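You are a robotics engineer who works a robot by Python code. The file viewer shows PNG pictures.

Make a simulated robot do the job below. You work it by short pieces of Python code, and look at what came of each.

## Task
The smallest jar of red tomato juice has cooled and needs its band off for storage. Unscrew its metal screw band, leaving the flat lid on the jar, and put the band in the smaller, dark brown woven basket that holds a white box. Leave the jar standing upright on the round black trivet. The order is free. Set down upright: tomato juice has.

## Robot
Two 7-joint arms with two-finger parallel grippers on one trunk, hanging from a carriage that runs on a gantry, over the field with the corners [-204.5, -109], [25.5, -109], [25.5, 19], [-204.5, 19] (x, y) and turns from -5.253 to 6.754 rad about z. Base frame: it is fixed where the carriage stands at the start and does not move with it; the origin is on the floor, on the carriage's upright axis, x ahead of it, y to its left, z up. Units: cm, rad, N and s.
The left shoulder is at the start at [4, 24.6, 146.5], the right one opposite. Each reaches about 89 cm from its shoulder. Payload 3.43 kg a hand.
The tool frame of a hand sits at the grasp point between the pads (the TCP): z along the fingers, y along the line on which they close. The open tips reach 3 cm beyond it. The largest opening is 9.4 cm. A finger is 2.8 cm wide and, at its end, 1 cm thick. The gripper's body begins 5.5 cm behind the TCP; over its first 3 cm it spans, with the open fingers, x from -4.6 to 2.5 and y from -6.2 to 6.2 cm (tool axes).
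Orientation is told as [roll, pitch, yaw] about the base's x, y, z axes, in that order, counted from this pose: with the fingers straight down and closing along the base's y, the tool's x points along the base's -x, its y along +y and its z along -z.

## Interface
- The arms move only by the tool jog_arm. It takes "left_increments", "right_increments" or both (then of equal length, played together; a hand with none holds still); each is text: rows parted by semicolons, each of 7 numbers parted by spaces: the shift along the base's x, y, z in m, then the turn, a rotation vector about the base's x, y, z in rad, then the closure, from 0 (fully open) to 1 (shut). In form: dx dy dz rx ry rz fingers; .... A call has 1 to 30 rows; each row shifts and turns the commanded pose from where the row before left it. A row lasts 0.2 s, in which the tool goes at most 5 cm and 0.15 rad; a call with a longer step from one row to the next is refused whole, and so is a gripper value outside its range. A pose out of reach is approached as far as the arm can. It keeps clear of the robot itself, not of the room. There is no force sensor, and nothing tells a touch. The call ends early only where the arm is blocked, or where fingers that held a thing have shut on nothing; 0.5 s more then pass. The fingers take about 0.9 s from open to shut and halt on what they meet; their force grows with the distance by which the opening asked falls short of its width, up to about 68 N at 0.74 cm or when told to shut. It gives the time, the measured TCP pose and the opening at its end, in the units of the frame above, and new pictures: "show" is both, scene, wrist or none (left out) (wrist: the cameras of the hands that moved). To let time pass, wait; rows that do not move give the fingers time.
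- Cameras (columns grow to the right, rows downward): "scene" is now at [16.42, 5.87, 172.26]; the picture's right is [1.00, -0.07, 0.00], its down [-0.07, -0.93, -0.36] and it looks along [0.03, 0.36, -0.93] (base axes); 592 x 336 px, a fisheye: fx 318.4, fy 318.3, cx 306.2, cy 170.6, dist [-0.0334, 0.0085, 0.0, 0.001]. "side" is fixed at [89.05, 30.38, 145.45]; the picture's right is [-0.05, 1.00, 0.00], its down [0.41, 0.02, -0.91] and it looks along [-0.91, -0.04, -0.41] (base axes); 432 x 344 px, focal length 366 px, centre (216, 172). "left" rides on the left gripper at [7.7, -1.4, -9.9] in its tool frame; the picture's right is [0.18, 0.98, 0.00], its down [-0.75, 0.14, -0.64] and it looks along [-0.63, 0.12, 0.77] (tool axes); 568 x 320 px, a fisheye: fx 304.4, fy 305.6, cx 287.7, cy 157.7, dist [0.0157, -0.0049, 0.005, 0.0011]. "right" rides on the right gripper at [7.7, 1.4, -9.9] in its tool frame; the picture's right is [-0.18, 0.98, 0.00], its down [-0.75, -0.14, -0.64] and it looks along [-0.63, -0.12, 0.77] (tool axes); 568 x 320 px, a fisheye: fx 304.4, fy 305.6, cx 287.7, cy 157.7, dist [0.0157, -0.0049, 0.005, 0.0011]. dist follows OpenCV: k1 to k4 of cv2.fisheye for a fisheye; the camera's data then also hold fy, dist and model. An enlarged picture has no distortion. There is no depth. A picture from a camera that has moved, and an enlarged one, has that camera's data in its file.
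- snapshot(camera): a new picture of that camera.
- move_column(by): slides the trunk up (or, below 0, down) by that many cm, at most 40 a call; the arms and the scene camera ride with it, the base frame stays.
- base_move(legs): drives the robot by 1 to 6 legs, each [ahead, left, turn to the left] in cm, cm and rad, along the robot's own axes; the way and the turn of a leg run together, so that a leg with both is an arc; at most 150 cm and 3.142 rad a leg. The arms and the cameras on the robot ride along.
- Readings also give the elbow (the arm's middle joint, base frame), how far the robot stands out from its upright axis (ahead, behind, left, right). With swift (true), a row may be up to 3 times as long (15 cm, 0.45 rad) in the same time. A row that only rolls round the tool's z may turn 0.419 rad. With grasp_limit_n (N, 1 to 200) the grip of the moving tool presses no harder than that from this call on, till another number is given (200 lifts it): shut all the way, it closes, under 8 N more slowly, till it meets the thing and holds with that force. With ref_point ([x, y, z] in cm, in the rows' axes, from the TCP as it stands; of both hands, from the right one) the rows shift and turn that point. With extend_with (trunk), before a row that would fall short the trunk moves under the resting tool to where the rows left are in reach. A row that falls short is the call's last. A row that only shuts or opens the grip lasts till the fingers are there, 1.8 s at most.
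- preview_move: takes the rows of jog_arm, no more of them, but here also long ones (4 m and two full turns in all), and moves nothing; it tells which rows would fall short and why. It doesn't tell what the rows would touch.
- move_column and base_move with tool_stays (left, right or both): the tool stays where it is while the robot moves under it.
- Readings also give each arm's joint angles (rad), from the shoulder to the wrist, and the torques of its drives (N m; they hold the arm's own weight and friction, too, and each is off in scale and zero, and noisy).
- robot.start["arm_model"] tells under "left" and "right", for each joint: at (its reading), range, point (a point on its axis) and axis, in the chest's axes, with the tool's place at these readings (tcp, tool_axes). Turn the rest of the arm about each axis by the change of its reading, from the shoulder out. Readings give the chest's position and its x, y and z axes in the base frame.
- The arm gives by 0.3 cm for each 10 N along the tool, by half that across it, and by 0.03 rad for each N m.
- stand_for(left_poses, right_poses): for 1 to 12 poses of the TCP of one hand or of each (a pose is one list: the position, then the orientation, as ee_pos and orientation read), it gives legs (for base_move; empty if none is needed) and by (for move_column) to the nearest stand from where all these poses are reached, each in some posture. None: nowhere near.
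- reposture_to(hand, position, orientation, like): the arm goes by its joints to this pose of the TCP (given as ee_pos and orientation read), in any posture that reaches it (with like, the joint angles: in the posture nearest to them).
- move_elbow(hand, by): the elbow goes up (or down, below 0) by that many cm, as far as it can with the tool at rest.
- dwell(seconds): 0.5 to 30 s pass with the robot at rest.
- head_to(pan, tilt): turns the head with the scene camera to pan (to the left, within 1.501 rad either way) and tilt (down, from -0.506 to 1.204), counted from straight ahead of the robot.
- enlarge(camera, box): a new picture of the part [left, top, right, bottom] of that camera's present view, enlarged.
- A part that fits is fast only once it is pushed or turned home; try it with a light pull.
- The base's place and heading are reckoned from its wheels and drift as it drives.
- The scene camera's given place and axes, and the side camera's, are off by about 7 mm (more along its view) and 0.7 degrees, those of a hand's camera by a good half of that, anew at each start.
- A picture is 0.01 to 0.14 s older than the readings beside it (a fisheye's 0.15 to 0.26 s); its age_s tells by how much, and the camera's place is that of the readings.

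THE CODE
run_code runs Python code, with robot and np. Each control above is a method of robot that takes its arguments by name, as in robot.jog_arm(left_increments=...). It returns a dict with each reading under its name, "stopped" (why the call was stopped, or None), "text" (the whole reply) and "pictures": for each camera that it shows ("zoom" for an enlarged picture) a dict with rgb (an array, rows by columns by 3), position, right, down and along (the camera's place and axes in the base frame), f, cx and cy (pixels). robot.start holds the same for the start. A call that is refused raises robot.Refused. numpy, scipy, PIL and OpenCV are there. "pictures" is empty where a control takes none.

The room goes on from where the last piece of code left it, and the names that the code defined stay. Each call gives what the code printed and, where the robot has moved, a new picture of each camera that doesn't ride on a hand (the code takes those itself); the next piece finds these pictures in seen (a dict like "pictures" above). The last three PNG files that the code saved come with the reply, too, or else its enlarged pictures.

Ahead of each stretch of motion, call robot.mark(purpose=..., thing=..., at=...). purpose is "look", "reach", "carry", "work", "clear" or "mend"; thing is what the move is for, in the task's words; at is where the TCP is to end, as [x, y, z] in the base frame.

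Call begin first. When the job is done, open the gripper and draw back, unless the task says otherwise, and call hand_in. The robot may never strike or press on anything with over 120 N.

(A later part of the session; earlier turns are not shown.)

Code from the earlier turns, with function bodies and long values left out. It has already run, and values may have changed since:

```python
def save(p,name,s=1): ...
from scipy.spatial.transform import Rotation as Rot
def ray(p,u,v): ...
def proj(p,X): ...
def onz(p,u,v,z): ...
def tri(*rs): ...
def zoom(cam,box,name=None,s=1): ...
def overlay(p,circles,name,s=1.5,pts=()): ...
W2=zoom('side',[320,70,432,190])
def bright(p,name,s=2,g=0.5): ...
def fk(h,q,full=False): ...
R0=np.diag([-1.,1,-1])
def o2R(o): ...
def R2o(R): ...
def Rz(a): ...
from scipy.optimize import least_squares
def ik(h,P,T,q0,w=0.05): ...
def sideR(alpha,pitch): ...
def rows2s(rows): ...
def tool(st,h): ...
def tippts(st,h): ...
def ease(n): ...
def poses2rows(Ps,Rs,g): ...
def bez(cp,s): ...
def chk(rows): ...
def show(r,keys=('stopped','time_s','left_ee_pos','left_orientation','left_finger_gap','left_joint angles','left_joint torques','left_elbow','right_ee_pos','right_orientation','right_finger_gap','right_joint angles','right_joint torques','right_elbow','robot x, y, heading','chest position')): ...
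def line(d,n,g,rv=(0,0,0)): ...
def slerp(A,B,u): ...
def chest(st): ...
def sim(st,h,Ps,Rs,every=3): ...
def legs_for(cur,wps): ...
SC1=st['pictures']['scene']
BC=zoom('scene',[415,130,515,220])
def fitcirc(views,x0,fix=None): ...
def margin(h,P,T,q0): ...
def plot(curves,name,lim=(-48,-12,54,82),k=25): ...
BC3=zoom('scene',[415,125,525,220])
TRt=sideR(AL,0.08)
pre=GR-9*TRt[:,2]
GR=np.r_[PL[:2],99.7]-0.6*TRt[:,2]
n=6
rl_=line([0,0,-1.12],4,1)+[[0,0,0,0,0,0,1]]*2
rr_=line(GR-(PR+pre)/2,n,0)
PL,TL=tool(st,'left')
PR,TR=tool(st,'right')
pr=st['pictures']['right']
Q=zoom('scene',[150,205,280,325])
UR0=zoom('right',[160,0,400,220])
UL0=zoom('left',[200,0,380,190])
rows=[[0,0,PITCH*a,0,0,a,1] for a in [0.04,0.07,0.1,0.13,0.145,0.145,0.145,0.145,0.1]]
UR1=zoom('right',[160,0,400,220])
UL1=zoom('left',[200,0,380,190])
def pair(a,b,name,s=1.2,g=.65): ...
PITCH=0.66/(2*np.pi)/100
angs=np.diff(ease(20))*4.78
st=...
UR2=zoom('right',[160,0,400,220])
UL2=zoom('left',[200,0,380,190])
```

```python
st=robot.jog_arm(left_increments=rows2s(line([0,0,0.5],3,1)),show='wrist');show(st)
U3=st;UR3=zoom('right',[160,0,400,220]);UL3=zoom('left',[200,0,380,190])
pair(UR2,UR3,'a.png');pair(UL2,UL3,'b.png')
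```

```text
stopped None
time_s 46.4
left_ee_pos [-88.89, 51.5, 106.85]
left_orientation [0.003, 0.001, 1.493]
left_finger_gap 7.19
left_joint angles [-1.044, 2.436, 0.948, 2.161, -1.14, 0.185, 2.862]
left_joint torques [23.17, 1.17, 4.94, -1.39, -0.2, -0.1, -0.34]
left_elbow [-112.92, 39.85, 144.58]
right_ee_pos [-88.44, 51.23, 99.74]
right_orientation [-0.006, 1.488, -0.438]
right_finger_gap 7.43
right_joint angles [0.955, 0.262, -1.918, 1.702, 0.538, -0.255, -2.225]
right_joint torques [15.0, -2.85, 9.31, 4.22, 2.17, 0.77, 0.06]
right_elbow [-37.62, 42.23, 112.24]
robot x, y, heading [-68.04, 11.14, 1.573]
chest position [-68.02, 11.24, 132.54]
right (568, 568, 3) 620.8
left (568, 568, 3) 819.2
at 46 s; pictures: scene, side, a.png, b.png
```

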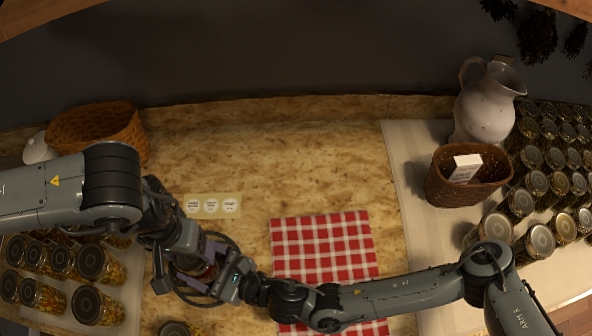

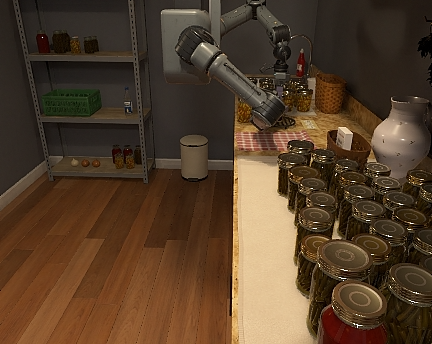

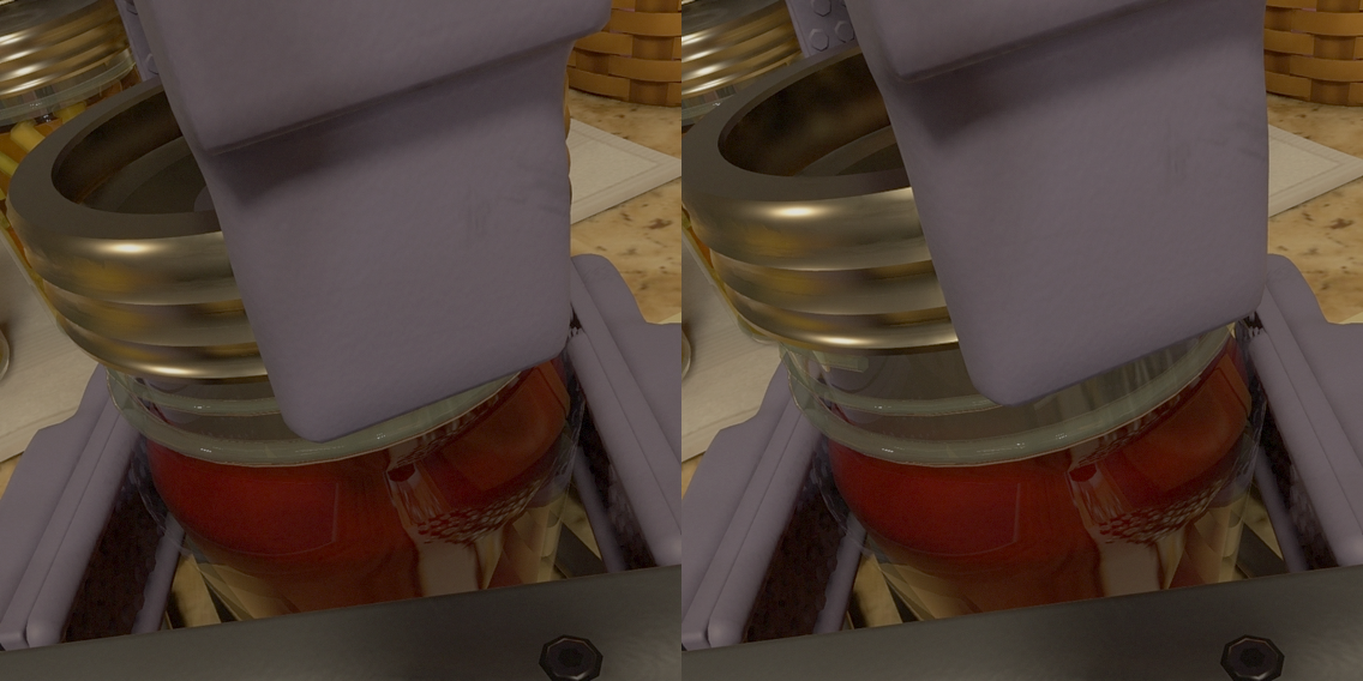

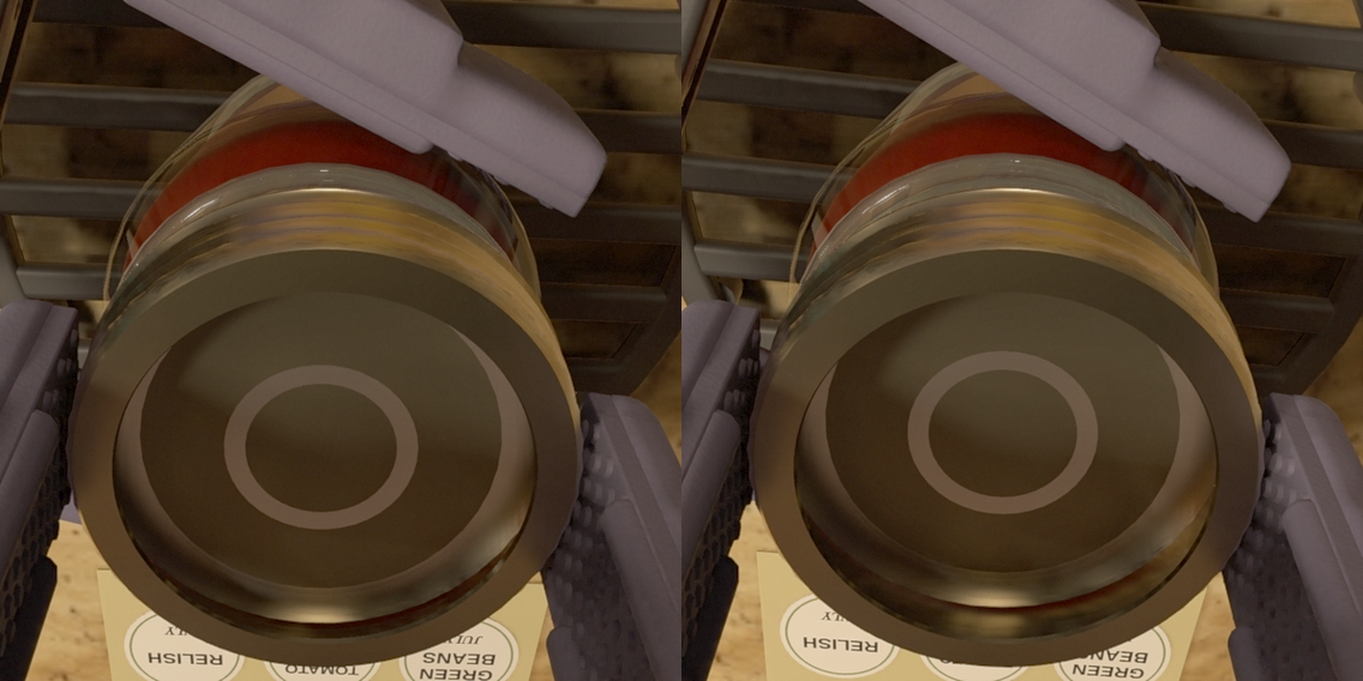

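```python
qL=np.array(st['left_joint angles']);qR=np.array(st['right_joint angles'])
c,A=chest(st)
for th in (84,87,90):
  for l in (22,25,28,31):
    t=np.radians(th);a=(68.3-18.5-l*np.cos(t))/np.sin(t)
    out=[]
    for z in (99,112):
        q,e=margin('left',np.array([a,l,z-132.45]),Rz(0.785-t)@R0,qL);el=Rz(t)@fk('left',q,True)[2][3]+[0,18.5,132.45]
        out+= [q[[0,1,4,6]],e,el[1:]]
    print(th,l,round(a,1),*out)
PL,TL=tool(st,'left');PR,TR=tool(st,'right')
n=14;s=ease(n)
endR=c+A@np.array([34,-11,0]);endR[2]=121
PsR=[bez([PR,PR-15*TR[:,2],PR-20*TR[:,2]+[0,0,3],endR],u) for u in s];RsR=[TR]*(n+1)
sim(st,'right',PsR,RsR,2)
```

```text
84 22 47.8 [-1.152  2.566 -0.905  2.093] 0.98 [ 54.588 142.392] [-0.923  2.54  -1.114  2.091] 0.0 [ 51.294 148.497]
84 25 47.4 [-1.126  2.553 -0.876  2.054] 0.0 [ 54.162 142.856] [-0.89   2.478 -1.118  2.029] 0.0 [ 50.096 148.464]
84 28 47.1 [-1.094  2.496 -0.863  1.993] 0.0 [ 53.074 143.13 ] [-0.854  2.419 -1.124  1.962] 0.0 [ 48.826 148.384]
84 31 46.8 [-1.061  2.443 -0.851  1.928] 0.0 [ 51.931 143.35 ] [-0.815  2.365 -1.13   1.89 ] 0.0 [ 47.52  148.261]
87 22 48.7 [-1.152  2.566 -0.9    2.023] 1.37 [ 52.565 142.391] [-0.934  2.556 -1.114  2.019] 0.0 [ 49.591 148.392]
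87 25 48.6 [-1.14   2.566 -0.882  1.982] 0.0 [ 52.435 142.577] [-0.904  2.498 -1.117  1.955] 0.0 [ 48.412 148.361]
87 28 48.4 [-1.109  2.515 -0.864  1.923] 0.0 [ 51.373 142.913] [-0.873  2.443 -1.121  1.887] 0.0 [ 47.193 148.291]
87 31 48.2 [-1.08   2.465 -0.851  1.86 ] 0.0 [ 50.277 143.112] [-0.84   2.392 -1.126  1.815] 0.0 [ 45.967 148.185]
90 22 49.8 [-1.152  2.566 -0.895  1.952] 1.84 [ 50.448 142.39 ] [-0.961  2.566 -1.136  1.935] 0.0 [ 48.005 147.853]
90 25 49.8 [-1.152  2.566 -0.89   1.904] 0.37 [ 50.434 142.285] [-0.92   2.52  -1.116  1.879] 0.0 [ 46.771 148.228]
90 28 49.8 [-1.126  2.537 -0.865  1.852] 0.0 [ 49.696 142.647] [-0.893  2.47  -1.119  1.81 ] 0.0 [ 45.621 148.162]
90 31 49.8 [-1.102  2.491 -0.851  1.789] 0.0 [ 48.665 142.817] [-0.866  2.424 -1.122  1.737] 0.0 [ 44.493 148.066]
right 0 [-88.44  51.23  99.74] [ 0.954  0.259 -1.918  1.7    0.538 -0.257 -2.225] 0.0 [-37.623  42.021 112.286]
right 2 [-84.737  49.53  100.171] [ 0.958  0.366 -1.951  1.827  0.576 -0.258 -2.275] 0.0 [-34.05   41.377 112.788]
right 4 [-79.433  47.223 101.324] [ 0.97   0.525 -2.001  2.001  0.616 -0.241 -2.343] 0.0 [-28.952  39.963 114.088]
right 6 [-74.825  45.579 103.26 ] [ 1.001  0.677 -2.041  2.151  0.625 -0.215 -2.386] 0.0 [-24.418  38.281 116.14 ]
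right 8 [-70.468  44.605 106.256] [ 1.062  0.843 -2.072  2.297  0.594 -0.183 -2.392] 0.0 [-19.978  36.083 119.244]
right 10 [-65.912  44.31  110.59 ] [ 1.172  1.052 -2.085  2.442  0.499 -0.136 -2.336] 0.0 [-15.362  32.409 123.682]
right 12 [-60.711  44.699 116.54 ] [ 1.783  1.18  -2.566  2.513  0.527  0.002 -2.129] 1.45 [-12.754  30.057 133.026]
right 14 [-57.095  45.264 121.   ] [ 2.043  1.424 -2.566  2.513  0.252  0.16  -1.96 ] 2.72 [-10.156  22.483 133.224]
at 46 s; pictures: none, as the robot has not moved
```

```python
endL=c+A@np.array([42,28,0]);endL[2]=112.0
PsL=[PL,PL+[0,0,0.5],PL+[0,0,1.3],PL+[0,0,2.3]];RsL=[TL]*4
s=np.r_[0,np.cumsum([.17,.17,.17,.17,.16,.11,.05])]
TLt=Rz(0.84)@R0
for u in s[1:]:
    PsL.append(bez([PL+[0,0,2.3],np.r_[PL[:2],112],endL],u));RsL.append(slerp(TL,TLt,u))
rl_=poses2rows(PsL,RsL,1);chk(rl_)
rr_=[[0,0,0,0,0,0,1]]*3+[[0,0,-0.001,0,0,0,1],[0,0,0,0,0,0,1]]+[[0]*7]*5
robot.mark(purpose='carry',thing='metal screw band',at=[-21.5,68.3,99.5])
st=robot.jog_arm(left_increments=rows2s(rl_),right_increments=rows2s(rr_),show='wrist',grasp_limit_n=20);show(st)
UR4=zoom('right',[160,0,400,220]);UL4=zoom('left',[200,0,380,190])
pair(UR4,UL4,'a.png')
```

```text
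rows 10 max step cm 1.82 rad 0.111
stopped None
time_s 48.8
left_ee_pos [-96.19, 53.19, 111.89]
left_orientation [0.0, -0.001, 0.844]
left_finger_gap 7.2
left_joint angles [-0.827, 2.292, 0.817, 2.117, -1.197, 0.318, 1.986]
left_joint torques [21.45, 4.17, 4.41, -1.8, -0.09, -0.22, -0.31]
left_elbow [-116.66, 34.52, 147.25]
right_ee_pos [-88.31, 51.33, 99.61]
right_orientation [-0.015, 1.488, -0.445]
right_finger_gap 9.39
right_joint angles [0.953, 0.26, -1.918, 1.7, 0.538, -0.253, -2.225]
right_joint torques [14.93, -3.26, 9.27, 4.52, 1.93, 0.6, 0.14]
right_elbow [-37.49, 41.93, 112.3]
robot x, y, heading [-68.04, 11.14, 1.573]
chest position [-68.02, 11.24, 132.54]
right (568, 568, 3) 620.8
left (568, 568, 3) 819.2
at 49 s; pictures: scene, side, a.png
```

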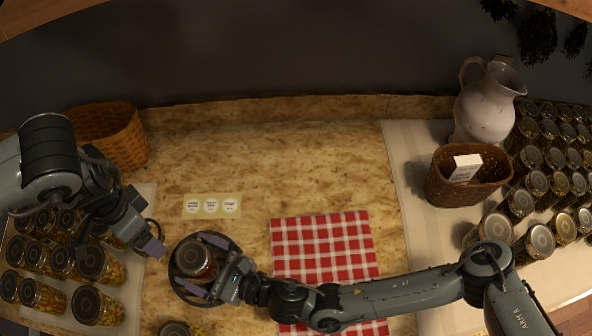

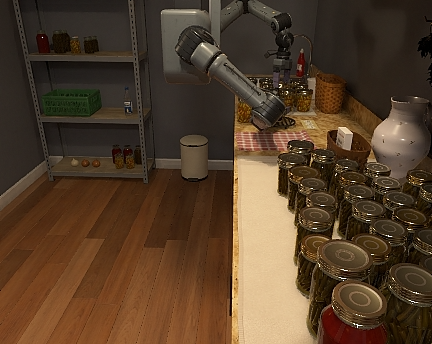

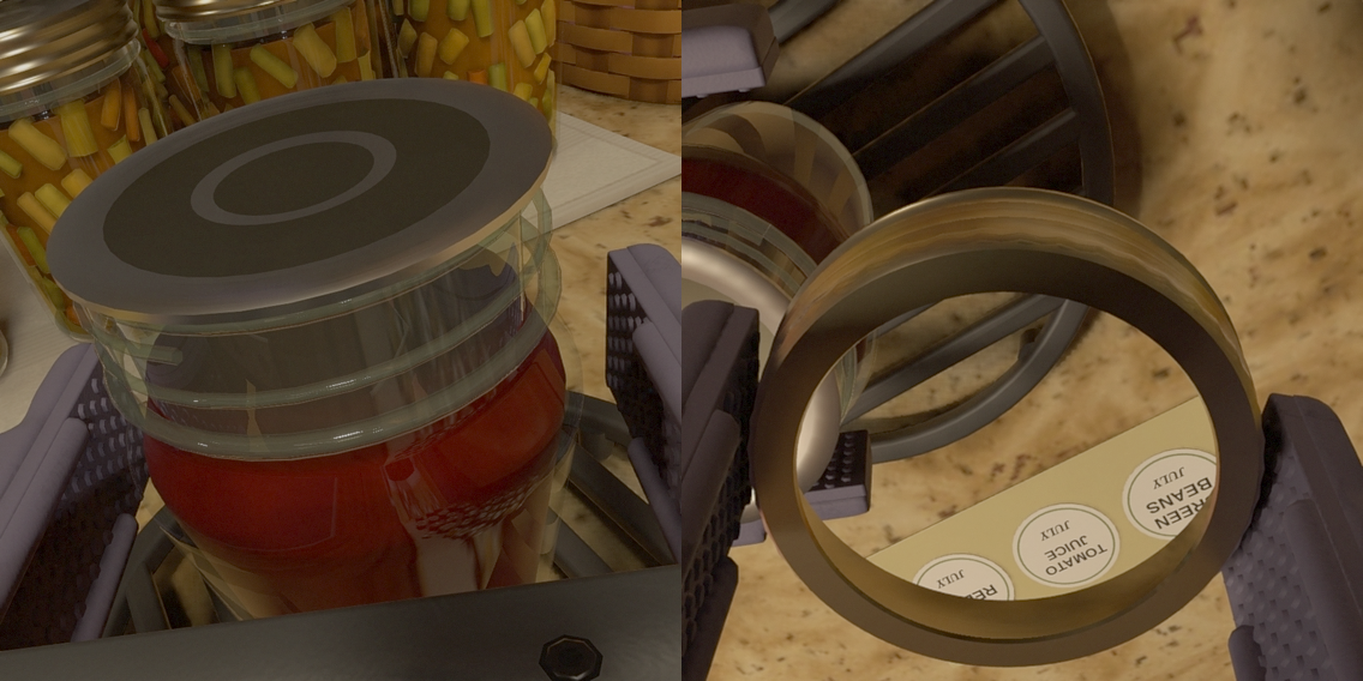

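```python
PR,TR=tool(st,'right')
n=13;s=ease(n)
endR=c+A@np.array([39.5,-7,0]);endR[2]=121
PsR=[bez([PR,PR-15*TR[:,2],PR-21*TR[:,2]+[0,0,2],endR],u) for u in s];RsR=[TR]*(n+1)
print([np.round(TR.T@(p-PR),2).tolist() for p in PsR[:6]])
rr_=poses2rows(PsR,RsR,0);chk(rr_)
sim(st,'right',PsR,RsR,4)
pv=robot.preview_move(right_increments=rows2s(rr_))['text'];print(pv)
if pv.startswith('every row'):
    robot.mark(purpose='clear',thing='smallest jar of red tomato juice',at=[float(v) for v in endR])
    st=robot.jog_arm(right_increments=rows2s(rr_),show='wrist');show(st);print(st['stands out'])
    bright(st['pictures']['right'],'a.png',2,.7)
    Q=zoom('side',[225,0,345,140]);bright(Q,'b.png',2,.7)
```

```text
[[0.0, 0.0, 0.0], [0.01, 0.0, -1.55], [0.08, 0.01, -4.45], [0.32, 0.08, -7.76], [0.76, 0.24, -10.72], [1.48, 0.54, -13.39]]
rows 13 max step cm 4.29 rad 0.0
right 0 [-88.31  51.33  99.61] [ 0.954  0.262 -1.918  1.697  0.537 -0.25  -2.222] 0.0 [-37.523  42.006 112.294]
right 4 [-78.554  47.119 101.259] [ 0.973  0.55  -2.008  2.015  0.618 -0.226 -2.345] 0.0 [-28.166  39.676 114.341]
right 8 [-69.575  45.737 106.965] [ 1.099  0.877 -2.063  2.298  0.56  -0.164 -2.345] 0.0 [-19.159  35.854 120.406]
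right 12 [-61.958  49.937 119.197] [ 1.459  1.239 -1.947  2.463  0.225 -0.063 -1.96 ] 0.0 [-12.352  28.939 129.854]
right 13 [-61.107  50.755 121.   ] [ 1.511  1.272 -1.918  2.461  0.174 -0.038 -1.889] 0.0 [-11.917  28.056 130.713]
every row is in reach
stopped None
time_s 51.8
left_ee_pos [-96.16, 53.17, 111.84]
left_orientation [-0.002, 0.0, 0.845]
left_finger_gap 7.2
left_joint angles [-0.827, 2.293, 0.817, 2.117, -1.197, 0.318, 1.99]
left_joint torques [20.86, 4.92, 4.67, -2.16, -0.1, -0.1, -0.32]
left_elbow [-116.66, 34.52, 147.25]
right_ee_pos [-61.14, 50.65, 120.92]
right_orientation [-0.024, 1.487, -0.455]
right_finger_gap 9.39
right_joint angles [1.525, 1.269, -1.934, 2.464, 0.178, -0.042, -1.888]
right_joint torques [10.54, 0.12, 8.51, 1.6, 2.32, 0.24, 0.11]
right_elbow [-11.69, 28.18, 130.41]
robot x, y, heading [-68.04, 11.14, 1.573]
chest position [-68.03, 11.21, 132.46]
[47.0, 9.4, 56.6, 63.1]
side (344, 432, 3) 898.0
at 52 s; pictures: scene, side, a.png, b.png
```

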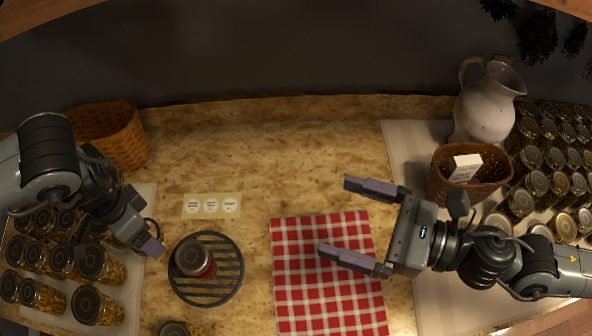

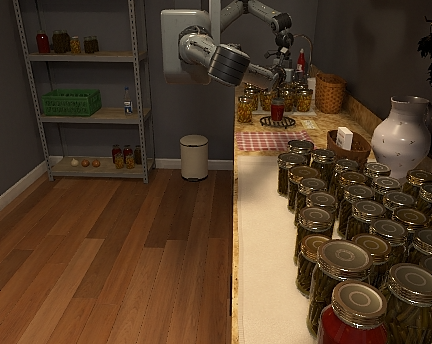

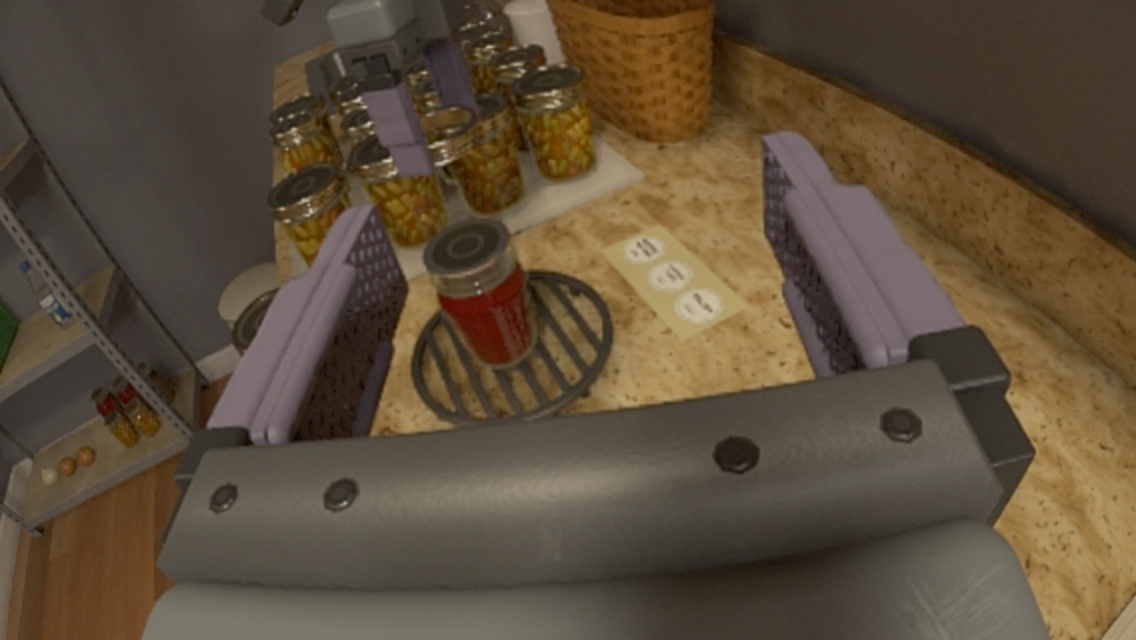

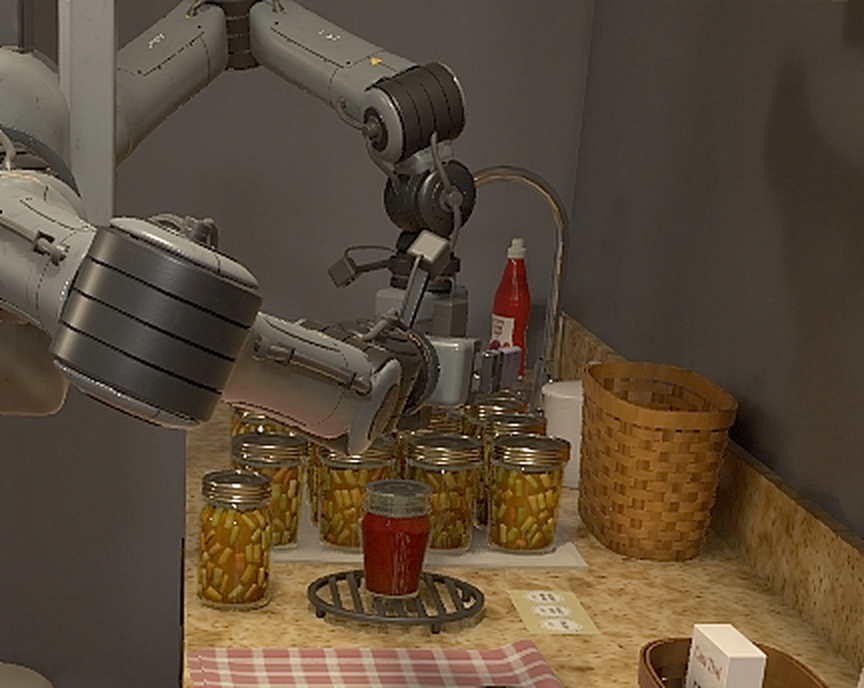

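```python
b1=tri(ray(W2,111/2,420/2),ray(SC1,978/2,438/2));b2=tri(ray(W2,243/2,470/2),ray(SC1,1015/2,393/2));print(b1,b2)
if max(b1[0][2],b2[0][2])<106.3:
    legs=legs_for(st['robot x, y, heading'],[(3.8,18.2,np.radians(87))]);print(legs)
    robot.mark(purpose='carry',thing='metal screw band',at=[-21.5,68.3,99.5])
    st=robot.base_move(legs=legs);show(st)
    SC4=st['pictures']['scene'];bright(SC4,'a.png',2,.7)
    pl=robot.snapshot(camera='left')['pictures']['left'];pr=robot.snapshot(camera='right')['pictures']['right']
    bright(pl,'b.png',2,.7);bright(pr,'c.png',2,.7)
```

```text
(array([-25.926,  52.294, 104.01 ]), [0.59, 0.59]) (array([-17.193,  57.991, 104.437]), [0.46, 0.46])
[[8.86, -71.65, -0.0546]]
stopped None
time_s 56.0
left_ee_pos [-21.89, 61.72, 111.95]
left_orientation [0.0, 0.0, 0.788]
left_finger_gap 7.2
left_joint angles [-0.827, 2.293, 0.817, 2.117, -1.197, 0.318, 1.99]
left_joint torques [21.25, 4.23, 4.87, -2.57, -0.05, -0.18, -0.24]
left_elbow [-43.4, 44.07, 147.41]
right_ee_pos [12.99, 57.09, 121.0]
right_orientation [-0.016, 1.489, -0.503]
right_finger_gap 9.39
right_joint angles [1.524, 1.271, -1.934, 2.464, 0.18, -0.042, -1.89]
right_joint torques [10.88, 0.7, 8.56, 2.16, 2.21, 0.35, 0.13]
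right_elbow [60.64, 31.93, 130.58]
robot x, y, heading [3.87, 18.04, 1.515]
chest position [3.76, 18.09, 132.44]
at 56 s; pictures: scene, side, a.png, b.png, c.png
```

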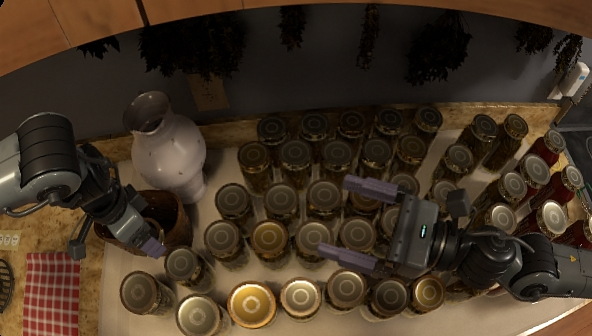

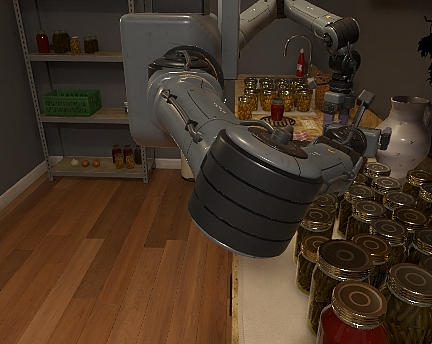

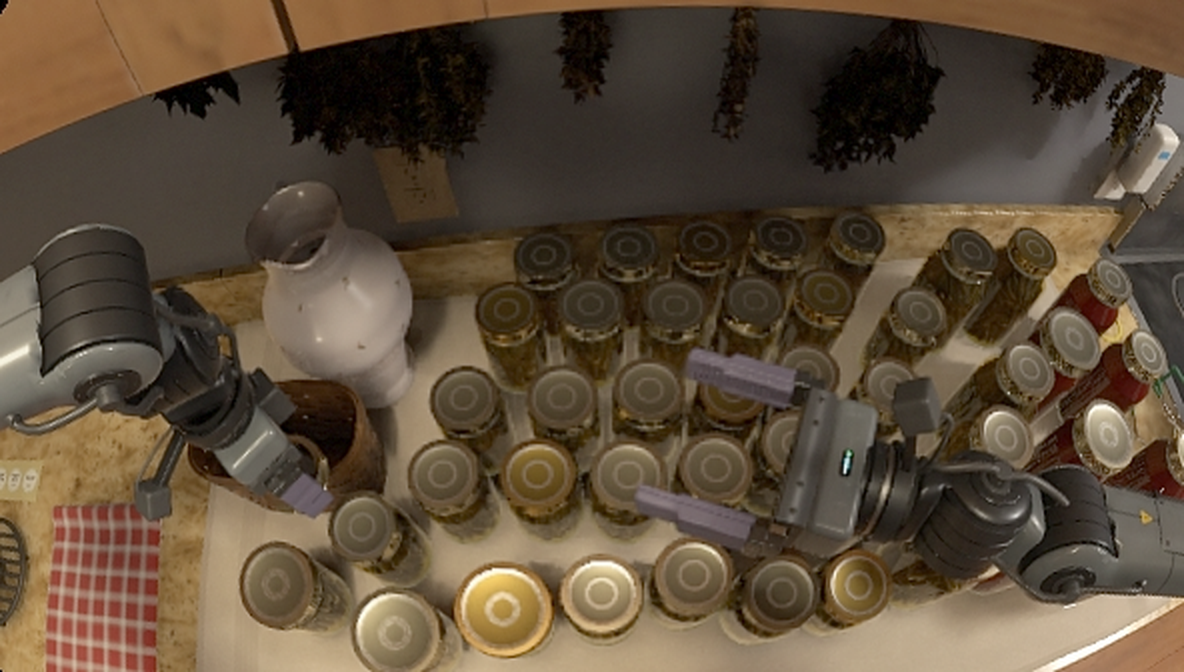

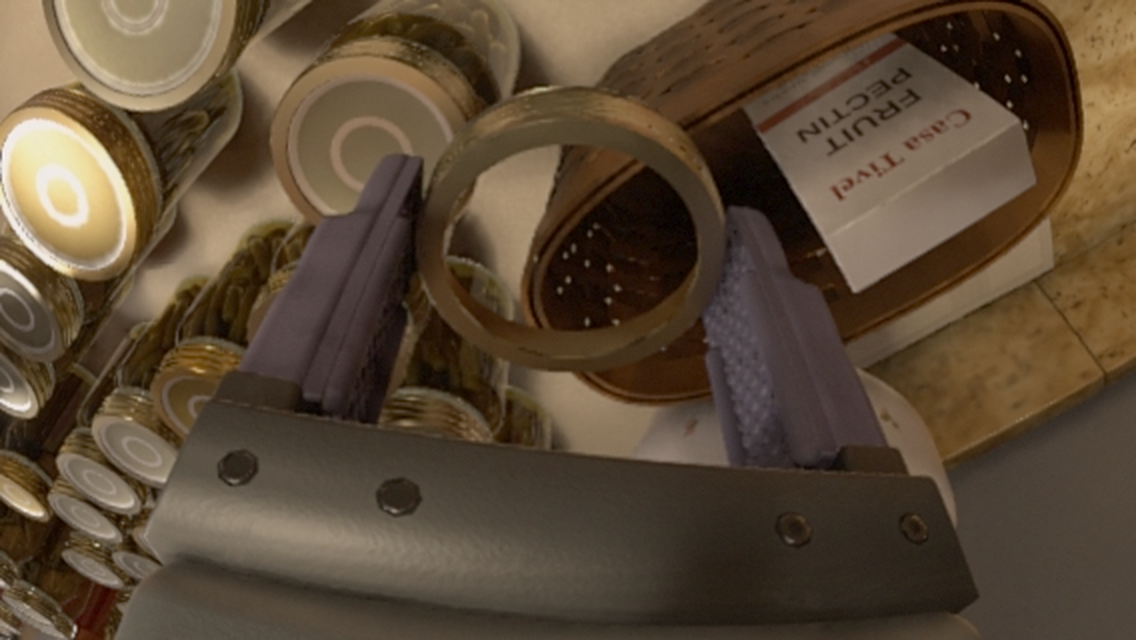

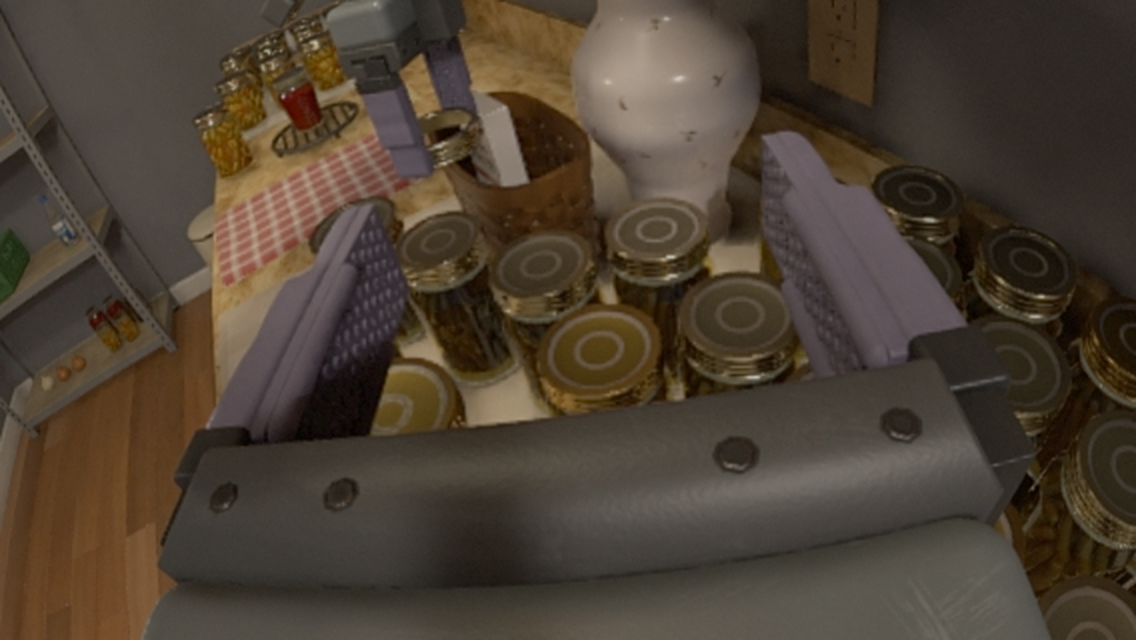

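```python
KL=zoom('left',[250,0,555,215]);bright(KL,'a.png',1.8,.55)
KR=zoom('right',[205,10,325,125]);bright(KR,'b.png',1.8,.55)
KC=zoom('scene',[85,150,215,275]);bright(KC,'c.png',1.8,.55)
```

```text
left (568, 568, 3) 382.9
right (568, 568, 3) 1306.6
scene (592, 592, 3) 983.7
at 56 s; pictures: a.png, b.png, c.png
```

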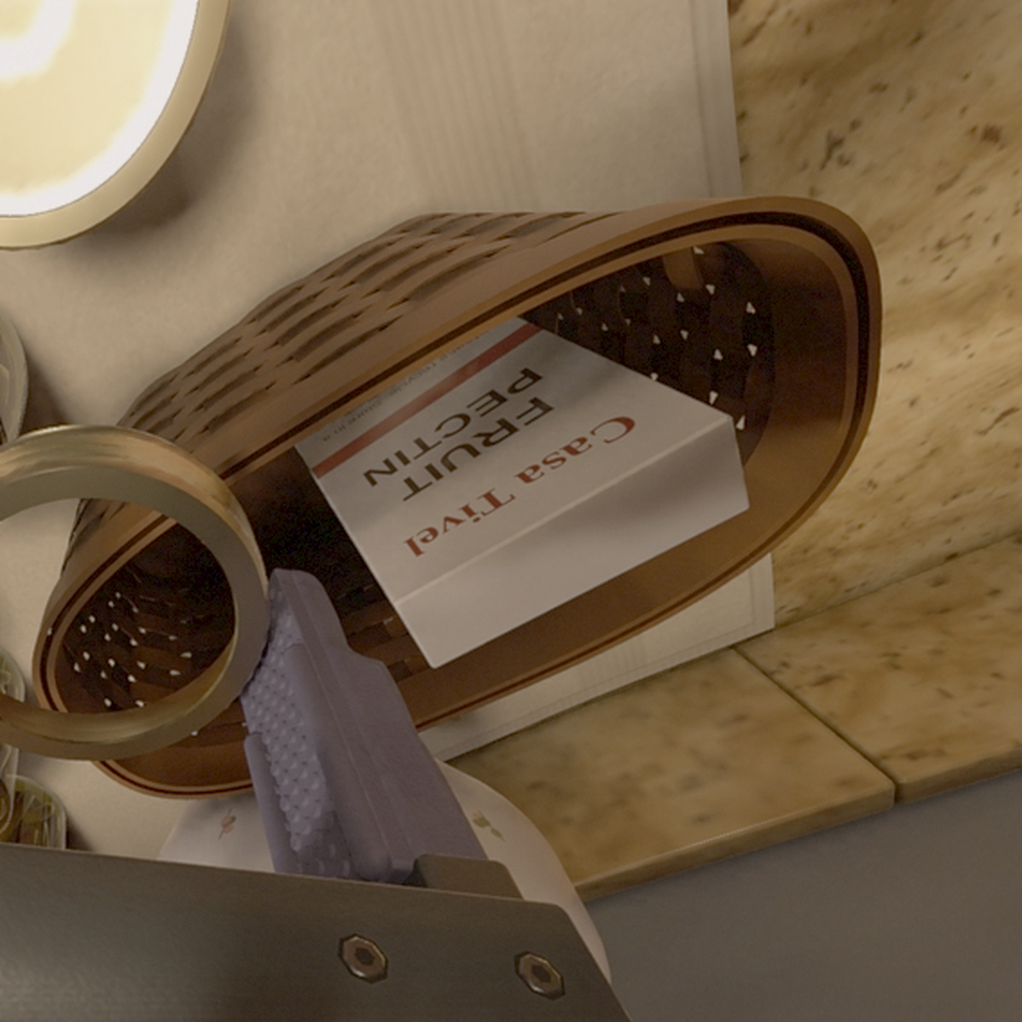

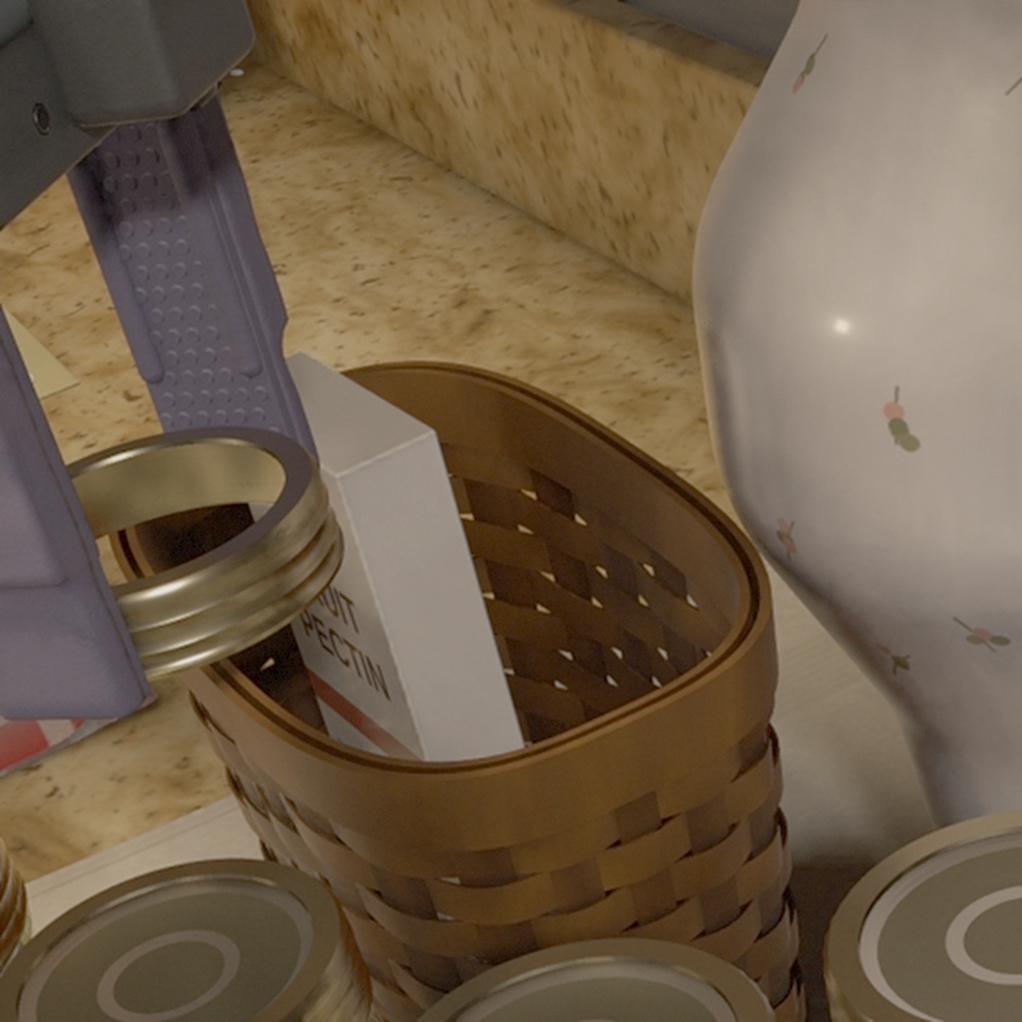

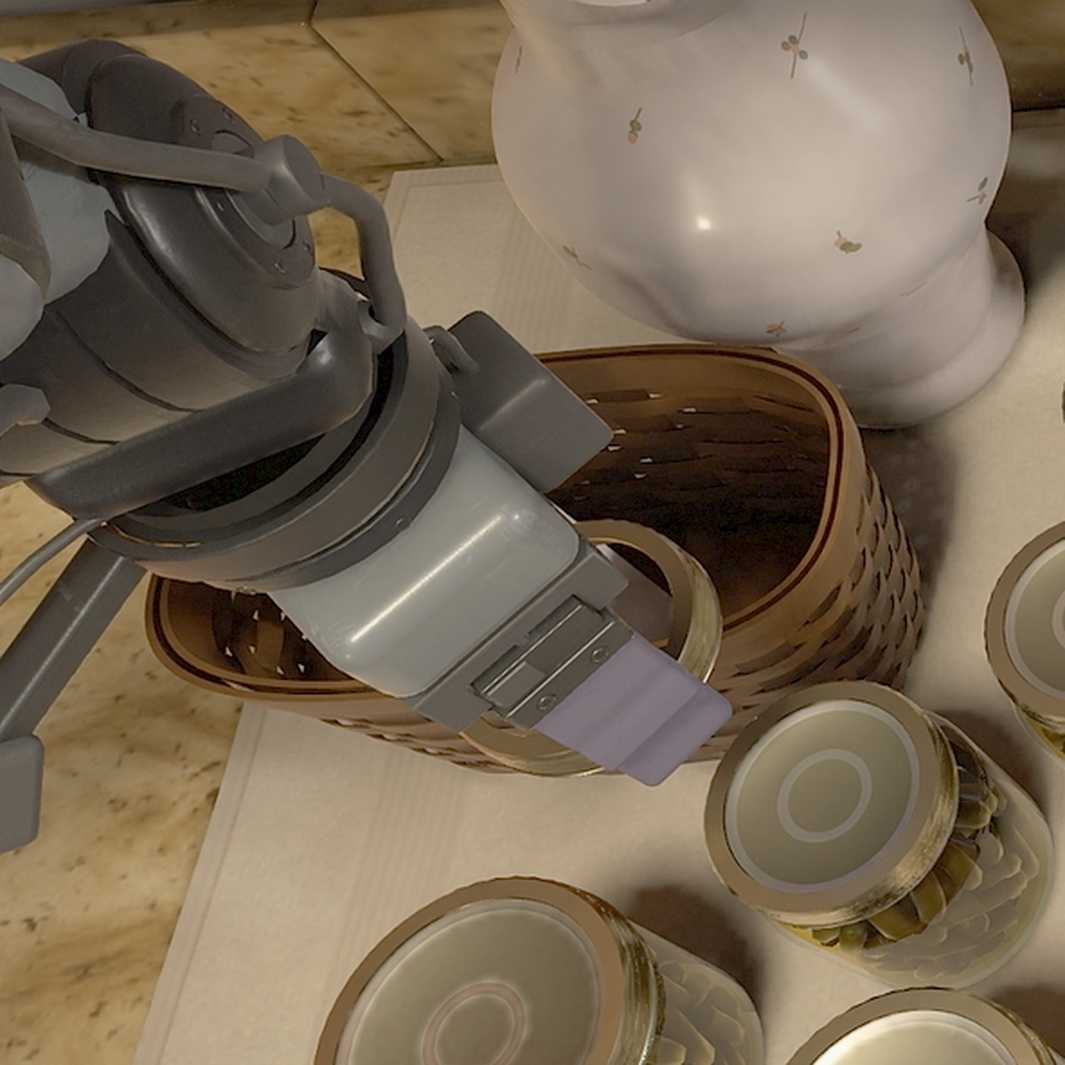

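```python
k=1.8
c1=tri(ray(KL,393/k,603/k),ray(KR,337/k,475/k));c2=tri(ray(KL,433/k,668/k),ray(KR,435/k,431/k));c3=tri(ray(KL,749/k,507/k),ray(KR,300/k,353/k))
print(c1,c2,c3)
print('with BC3',tri(ray(KL,393/k,603/k),ray(BC3,493/1.5,380/1.5)),tri(ray(KL,433/k,668/k),ray(BC3,459/1.5,321/1.5)))
print('bean',tri(ray(pl,368/2,153/2),ray(KR,169/k,977/k),ray(KC,825/k,795/k)))
rimL=[(232,486),(300,442),(400,376),(520,312),(620,262),(720,240),(790,243),(835,280),(846,350),(838,440),(800,505),(730,558),(620,622),(520,672),(420,718),(240,780),(190,788),(140,780),(60,700),(55,650),(80,598),(130,552),(170,525)]
rimR=[(360,376),(420,371),(480,381),(560,420),(640,470),(705,525),(735,570),(735,615),(705,660),(640,698),(560,736),(470,760),(400,758),(330,738),(270,698),(232,660)]
rimC=[(560,367),(640,358),(720,358),(785,370),(820,398),(829,450),(820,520),(795,572),(760,598),(725,614),(370,683),(300,680),(220,668),(175,645),(163,600)]
def sq(x,n=60,sh=0):
    t=np.linspace(0,2*np.pi,n,endpoint=False);e=2/x[6]
    p=np.stack([(x[3]-sh)*np.sign(np.cos(t))*np.abs(np.cos(t))**e,(x[4]-sh)*np.sign(np.sin(t))*np.abs(np.sin(t))**e,0*t],1)
    return p@Rz(x[5]).T+x[:3]
def f(x):
    r=[]
    for p,pts in ((KL,rimL),(KR,rimR),(KC,rimC)):
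        for u,v in pts:
            d=Rz(-x[5])@(onz(p,u/k,v/k,x[2])-x[:3]); s_=(abs(d[0]/x[3])**x[6]+abs(d[1]/x[4])**x[6])**(1/x[6])
            r.append(np.hypot(d[0],d[1])*(1-1/s_))
    return r
so=least_squares(f,[-26.5,68.3,104,10.5,5.2,0,3.5]);BK=so.x;print(BK,np.abs(so.fun).max(),so.fun.std())
zb=(c1[0][2]+c2[0][2])/2
BOX=np.array([onz(KL,u/k,v/k,zb) for u,v in [(393,603),(433,668),(749,507),(732,415)]]);print(BOX)
plot([(sq(BK),'black'),(BOX,'black')]+[([onz(p,u/k,v/k,BK[2]) for u,v in pts],col) for p,pts,col in ((KL,rimL,'red'),(KR,rimR,'blue'),(KC,rimC,'green'))],'a.png')
# pitcher marks
print('flower1',tri(ray(KR,894/k,411/k),ray(KC,842/k,237/k)),'flower2',tri(ray(KR,787/k,538/k),ray(KC,776/k,329/k),ray(KL,228/k,824/k)),'flower3',tri(ray(KR,808/k,68/k),ray(KC,635/k,127/k)))
# belly circle from silhouettes
def f2(x):
    r=[]
    for p,u,v in [(KR,694/k,300/k),(pr,761/2,85/2),(KC,492/k,115/k),(KC,1012/k,110/k),(BC3,279/1.5,45/1.5),(BC3,794/1.5,30/1.5)]:
        o,d=ray(p,u,v); r.append(np.linalg.norm(np.cross(x[:3]-o,d))-x[3])
    r.append(0.3*(x[2]-109));return r
so=least_squares(f2,[-20,82,109,8]);print('belly',so.x,so.fun);VASE=so.x
bot=np.array([onz(BC3,u/1.5,v/1.5,92.0) for u,v in [(55,540),(70,605),(130,652),(280,663),(420,655),(490,622)]]+[onz(KL,u/k,v/k,92.0) for u,v in [(412,216),(330,262),(260,305),(160,378)]]+[onz(KC,u/k,v/k,92.0) for u,v in [(918,570),(924,630),(905,680)]]);print(bot)
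```

```text
(array([-27.365,  66.678, 107.274]), [0.15, 0.15]) (array([-27.563,  69.197, 107.276]), [0.18, 0.18]) (array([-34.708,  68.634, 107.199]), [0.22, 0.22])
with BC3 (array([-27.347,  66.275, 107.94 ]), [0.05, 0.05]) (array([-27.554,  68.764, 107.897]), [0.06, 0.06])
bean (array([-16.43 ,  57.666, 104.25 ]), [0.23, 0.14, 0.32])
[-27.58   67.868 105.049  10.31    5.205   0.008   3.191] 0.5875770003915853 0.264715305081379
[[-27.385  66.875 107.275]
 [-27.592  69.453 107.275]
 [-34.775  68.858 107.275]
 [-34.604  66.334 107.275]]
flower1 (array([-15.798,  74.243, 109.366]), [0.0, 0.0]) flower2 (array([-19.446,  73.39 , 105.776]), [0.06, 0.33, 0.37]) flower3 (array([-20.734,  76.064, 113.927]), [0.03, 0.03])
belly [-20.094  81.405 107.412   8.323] [-0.024 -0.161 -0.045  0.219  0.096 -0.085 -0.476]
[[-36.357  69.043  92.   ]
 [-36.506  66.015  92.   ]
 [-34.616  63.803  92.   ]
 [-28.687  63.02   92.   ]
 [-22.903  63.085  92.   ]
 [-19.508  64.392  92.   ]
 [-34.299  63.703  92.   ]
 [-31.355  63.394  92.   ]
 [-28.611  63.227  92.   ]
 [-24.111  63.344  92.   ]
 [-18.426  69.493  92.   ]
 [-17.971  66.962  92.   ]
 [-18.526  65.023  92.   ]]
at 56 s; pictures: a.png
```

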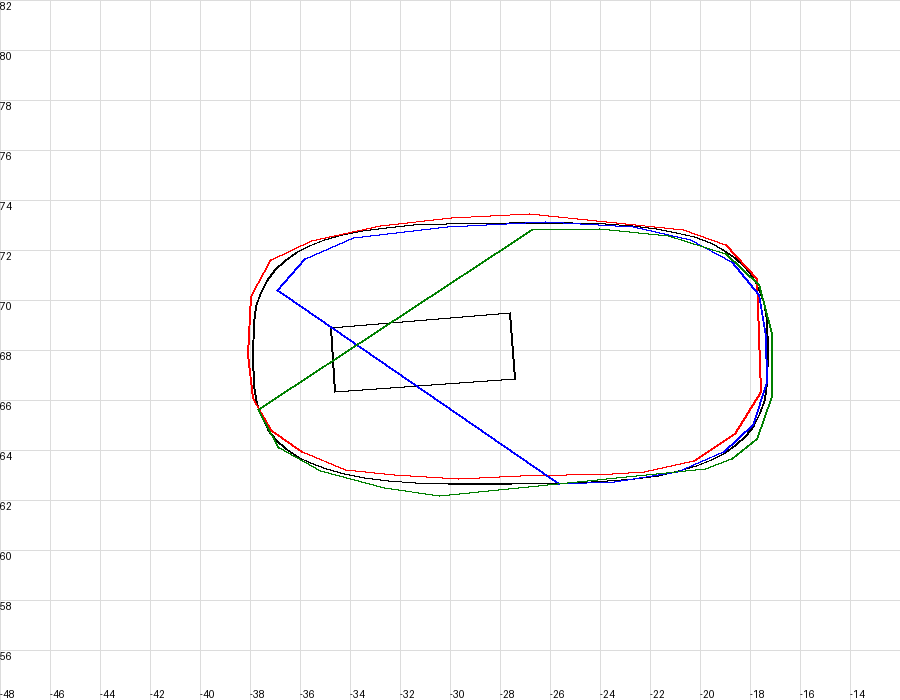

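```python
def on_y(p,u,v,y):
    o,d=ray(p,u,v);return o+d*(y-o[1])/d[1]
print('stripe',on_y(KL,316/k,472/k,66.85),'lowest seen',on_y(KL,297/k,445/k,66.85))
for y in (72,72.3):print('floor edge',on_y(BC3,415/1.5,468/1.5,y),on_y(BC,430/1.5,450/1.5,y))
for z in (92.5,94,96):print(z,onz(BC3,415/1.5,468/1.5,z),onz(BC3,450/1.5,484/1.5,z),onz(BC3,476/1.5,512/1.5,z))
def boxpts(x,y,z,n=(3,3,3)):
    return [[a,b,c_] for a in np.linspace(*x,n[0]) for b in np.linspace(*y,n[1]) for c_ in np.linspace(*z,n[2])]
def handpts(g):
    P=[];h=g/2
    for s_ in(-1,1):
        P+=boxpts((-1.4,1.4),(s_*h,s_*(h+1.0)),(0.3,3),(3,2,4))+boxpts((-1.4,1.4),(s_*h,s_*(h+1.5)),(-7,0.3),(3,2,9))
    P+=boxpts((-2.5,2.5),(-5.1,5.1),(-11,-5.5),(4,11,4))+boxpts((-4.6,-2.5),(-1.8,1.8),(-9.5,-5.5))
    for t in np.linspace(0,2*np.pi,32,endpoint=False):
        P+=[[3.62*np.cos(t),3.62*np.sin(t),z] for z in (1.4,3.0)]+[[r*np.cos(t),r*np.sin(t),z] for r,z in ((4,-13),(6,-17),(6,-21))]
    P+=boxpts((6.5,10.7),(-3,0.2),(-13,-8.8),(2,2,2))
    return np.array(P)
HP=handpts(7.8)
bc=BOX[:,:2].mean(0)+[0,-0.15];ba=np.arctan2(*(BOX[0]-BOX[3])[1::-1])
def clear(W):
    d=(W-BK[:3])@Rz(BK[5]);dep=np.clip(-d[:,2],0,13)/13
    a=BK[3]-0.1-1.3*dep;b=BK[4]-0.05-0.8*dep;e=BK[6]
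    s_=(np.abs(d[:,0]/a)**e+np.abs(d[:,1]/b)**e)**(1/e)+1e-9
    gx=(np.abs(d[:,0]/a)/s_)**(e-1)/a;gy=(np.abs(d[:,1]/b)/s_)**(e-1)/b
    ins=(1-s_)/(np.hypot(gx,gy)+1e-9)
    hz=np.where(ins>0,ins,np.maximum(-ins-0.8,0))
    wall=np.where(d[:,2]<=0,ins,np.hypot(hz,d[:,2]))
    q=(W-np.r_[bc,107.3])@Rz(ba);q=np.stack([np.abs(q[:,0])-3.62,np.abs(q[:,1])-1.3,q[:,2]],1)
    bx=np.linalg.norm(np.maximum(q,0),axis=1)+np.minimum(q.max(1),0)
    vs=np.hypot(W[:,0]-VASE[0],W[:,1]-VASE[1])-np.interp(W[:,2],[100,105,107,109.5,111.5,114,117,121,123],[6,8,8.4,8.4,7.6,5.8,4.2,6,6])
    return wall.min(),bx.min(),vs.min()
from scipy.optimize import minimize
def poseR(x): return Rot.from_rotvec([x[3],x[4],0]).as_matrix()@Rz(x[2])@R0
for z in (102.5,101,100.2):
  for tilt in (0,1):
    for y0 in (0.785,0.4,2.35):
        def cost(x):
            x=x.copy();x[3:]*=tilt
            return -min(clear(HP@poseR(x).T+[x[0],x[1],z]))
        best=None
        x0=np.array([-22.8,68,y0,0,0])
        r=minimize(cost,x0,method='Nelder-Mead',options=dict(initial_simplex=np.vstack([x0,x0+np.diag([.4,.4,.15,.05,.05])]),maxfev=500))
        x=r.x.copy();x[3:]*=tilt
        print(z,tilt,x,np.array(clear(HP@poseR(x).T+[x[0],x[1],z])))
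```

```text
stripe [-27.485  66.85   99.238] lowest seen [-27.428  66.85   96.65 ]
floor edge [-19.637  72.     91.529] [-19.795  72.     91.426]
floor edge [-19.252  72.3    90.986] [-19.423  72.3    90.884]
92.5 [-20.324  71.465  92.5  ] [-19.118  70.614  92.5  ] [-18.522  69.222  92.5  ]
94 [-21.386  70.637  94.   ] [-20.207  69.806  94.   ] [-19.624  68.445  94.   ]
96 [-22.802  69.534  96.   ] [-21.659  68.728  96.   ] [-21.094  67.409  96.   ]
102.5 0 [-23.521  68.289   0.931  -0.      0.   ] [0.217 0.217 0.217]
102.5 0 [-23.663  68.25    0.918  -0.      0.   ] [0.211 0.211 0.291]
102.5 0 [-23.31   67.339   2.149   0.      0.   ] [0.325 0.325 0.79 ]
102.5 1 [-23.272  68.4     0.987   0.052   0.026] [0.288 0.288 0.298]
102.5 1 [-23.371  68.368   0.954   0.048   0.101] [0.244 0.244 0.244]
102.5 1 [-23.23   67.383   2.187   0.061   0.123] [0.248 0.248 0.973]
101 0 [-23.683  68.176   0.822   0.     -0.   ] [-0.116 -0.116  0.414]
101 0 [-23.683  68.176   0.822  -0.      0.   ] [-0.116 -0.116  0.414]
101 0 [-23.495  67.565   2.303  -0.      0.   ] [-0.073 -0.055  0.267]
101 1 [-23.436  68.329   0.922   0.015   0.132] [0.084 0.084 0.096]
101 1 [-23.811  68.1     0.874  -0.068   0.032] [-0.064 -0.064 -0.052]
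101 1 [-23.381  67.393   2.176   0.091   0.126] [0.099 0.099 1.251]
100.2 0 [-23.692  68.186   0.832  -0.      0.   ] [-0.147 -0.147  0.399]
100.2 0 [-23.71   68.183   0.831   0.     -0.   ] [-0.146 -0.146  0.406]
100.2 0 [-23.584  67.568   2.296   0.      0.   ] [-0.097 -0.097  0.286]
100.2 1 [-23.29   68.389   0.942   0.015   0.101] [0.037 0.037 0.037]
100.2 1 [-23.804  68.055   0.878  -0.061   0.073] [-0.172 -0.172 -0.171]
100.2 1 [-23.251  67.385   2.202   0.061   0.11 ] [0.054 0.054 1.04 ]
at 56 s; pictures: none, as the robot has not moved
```

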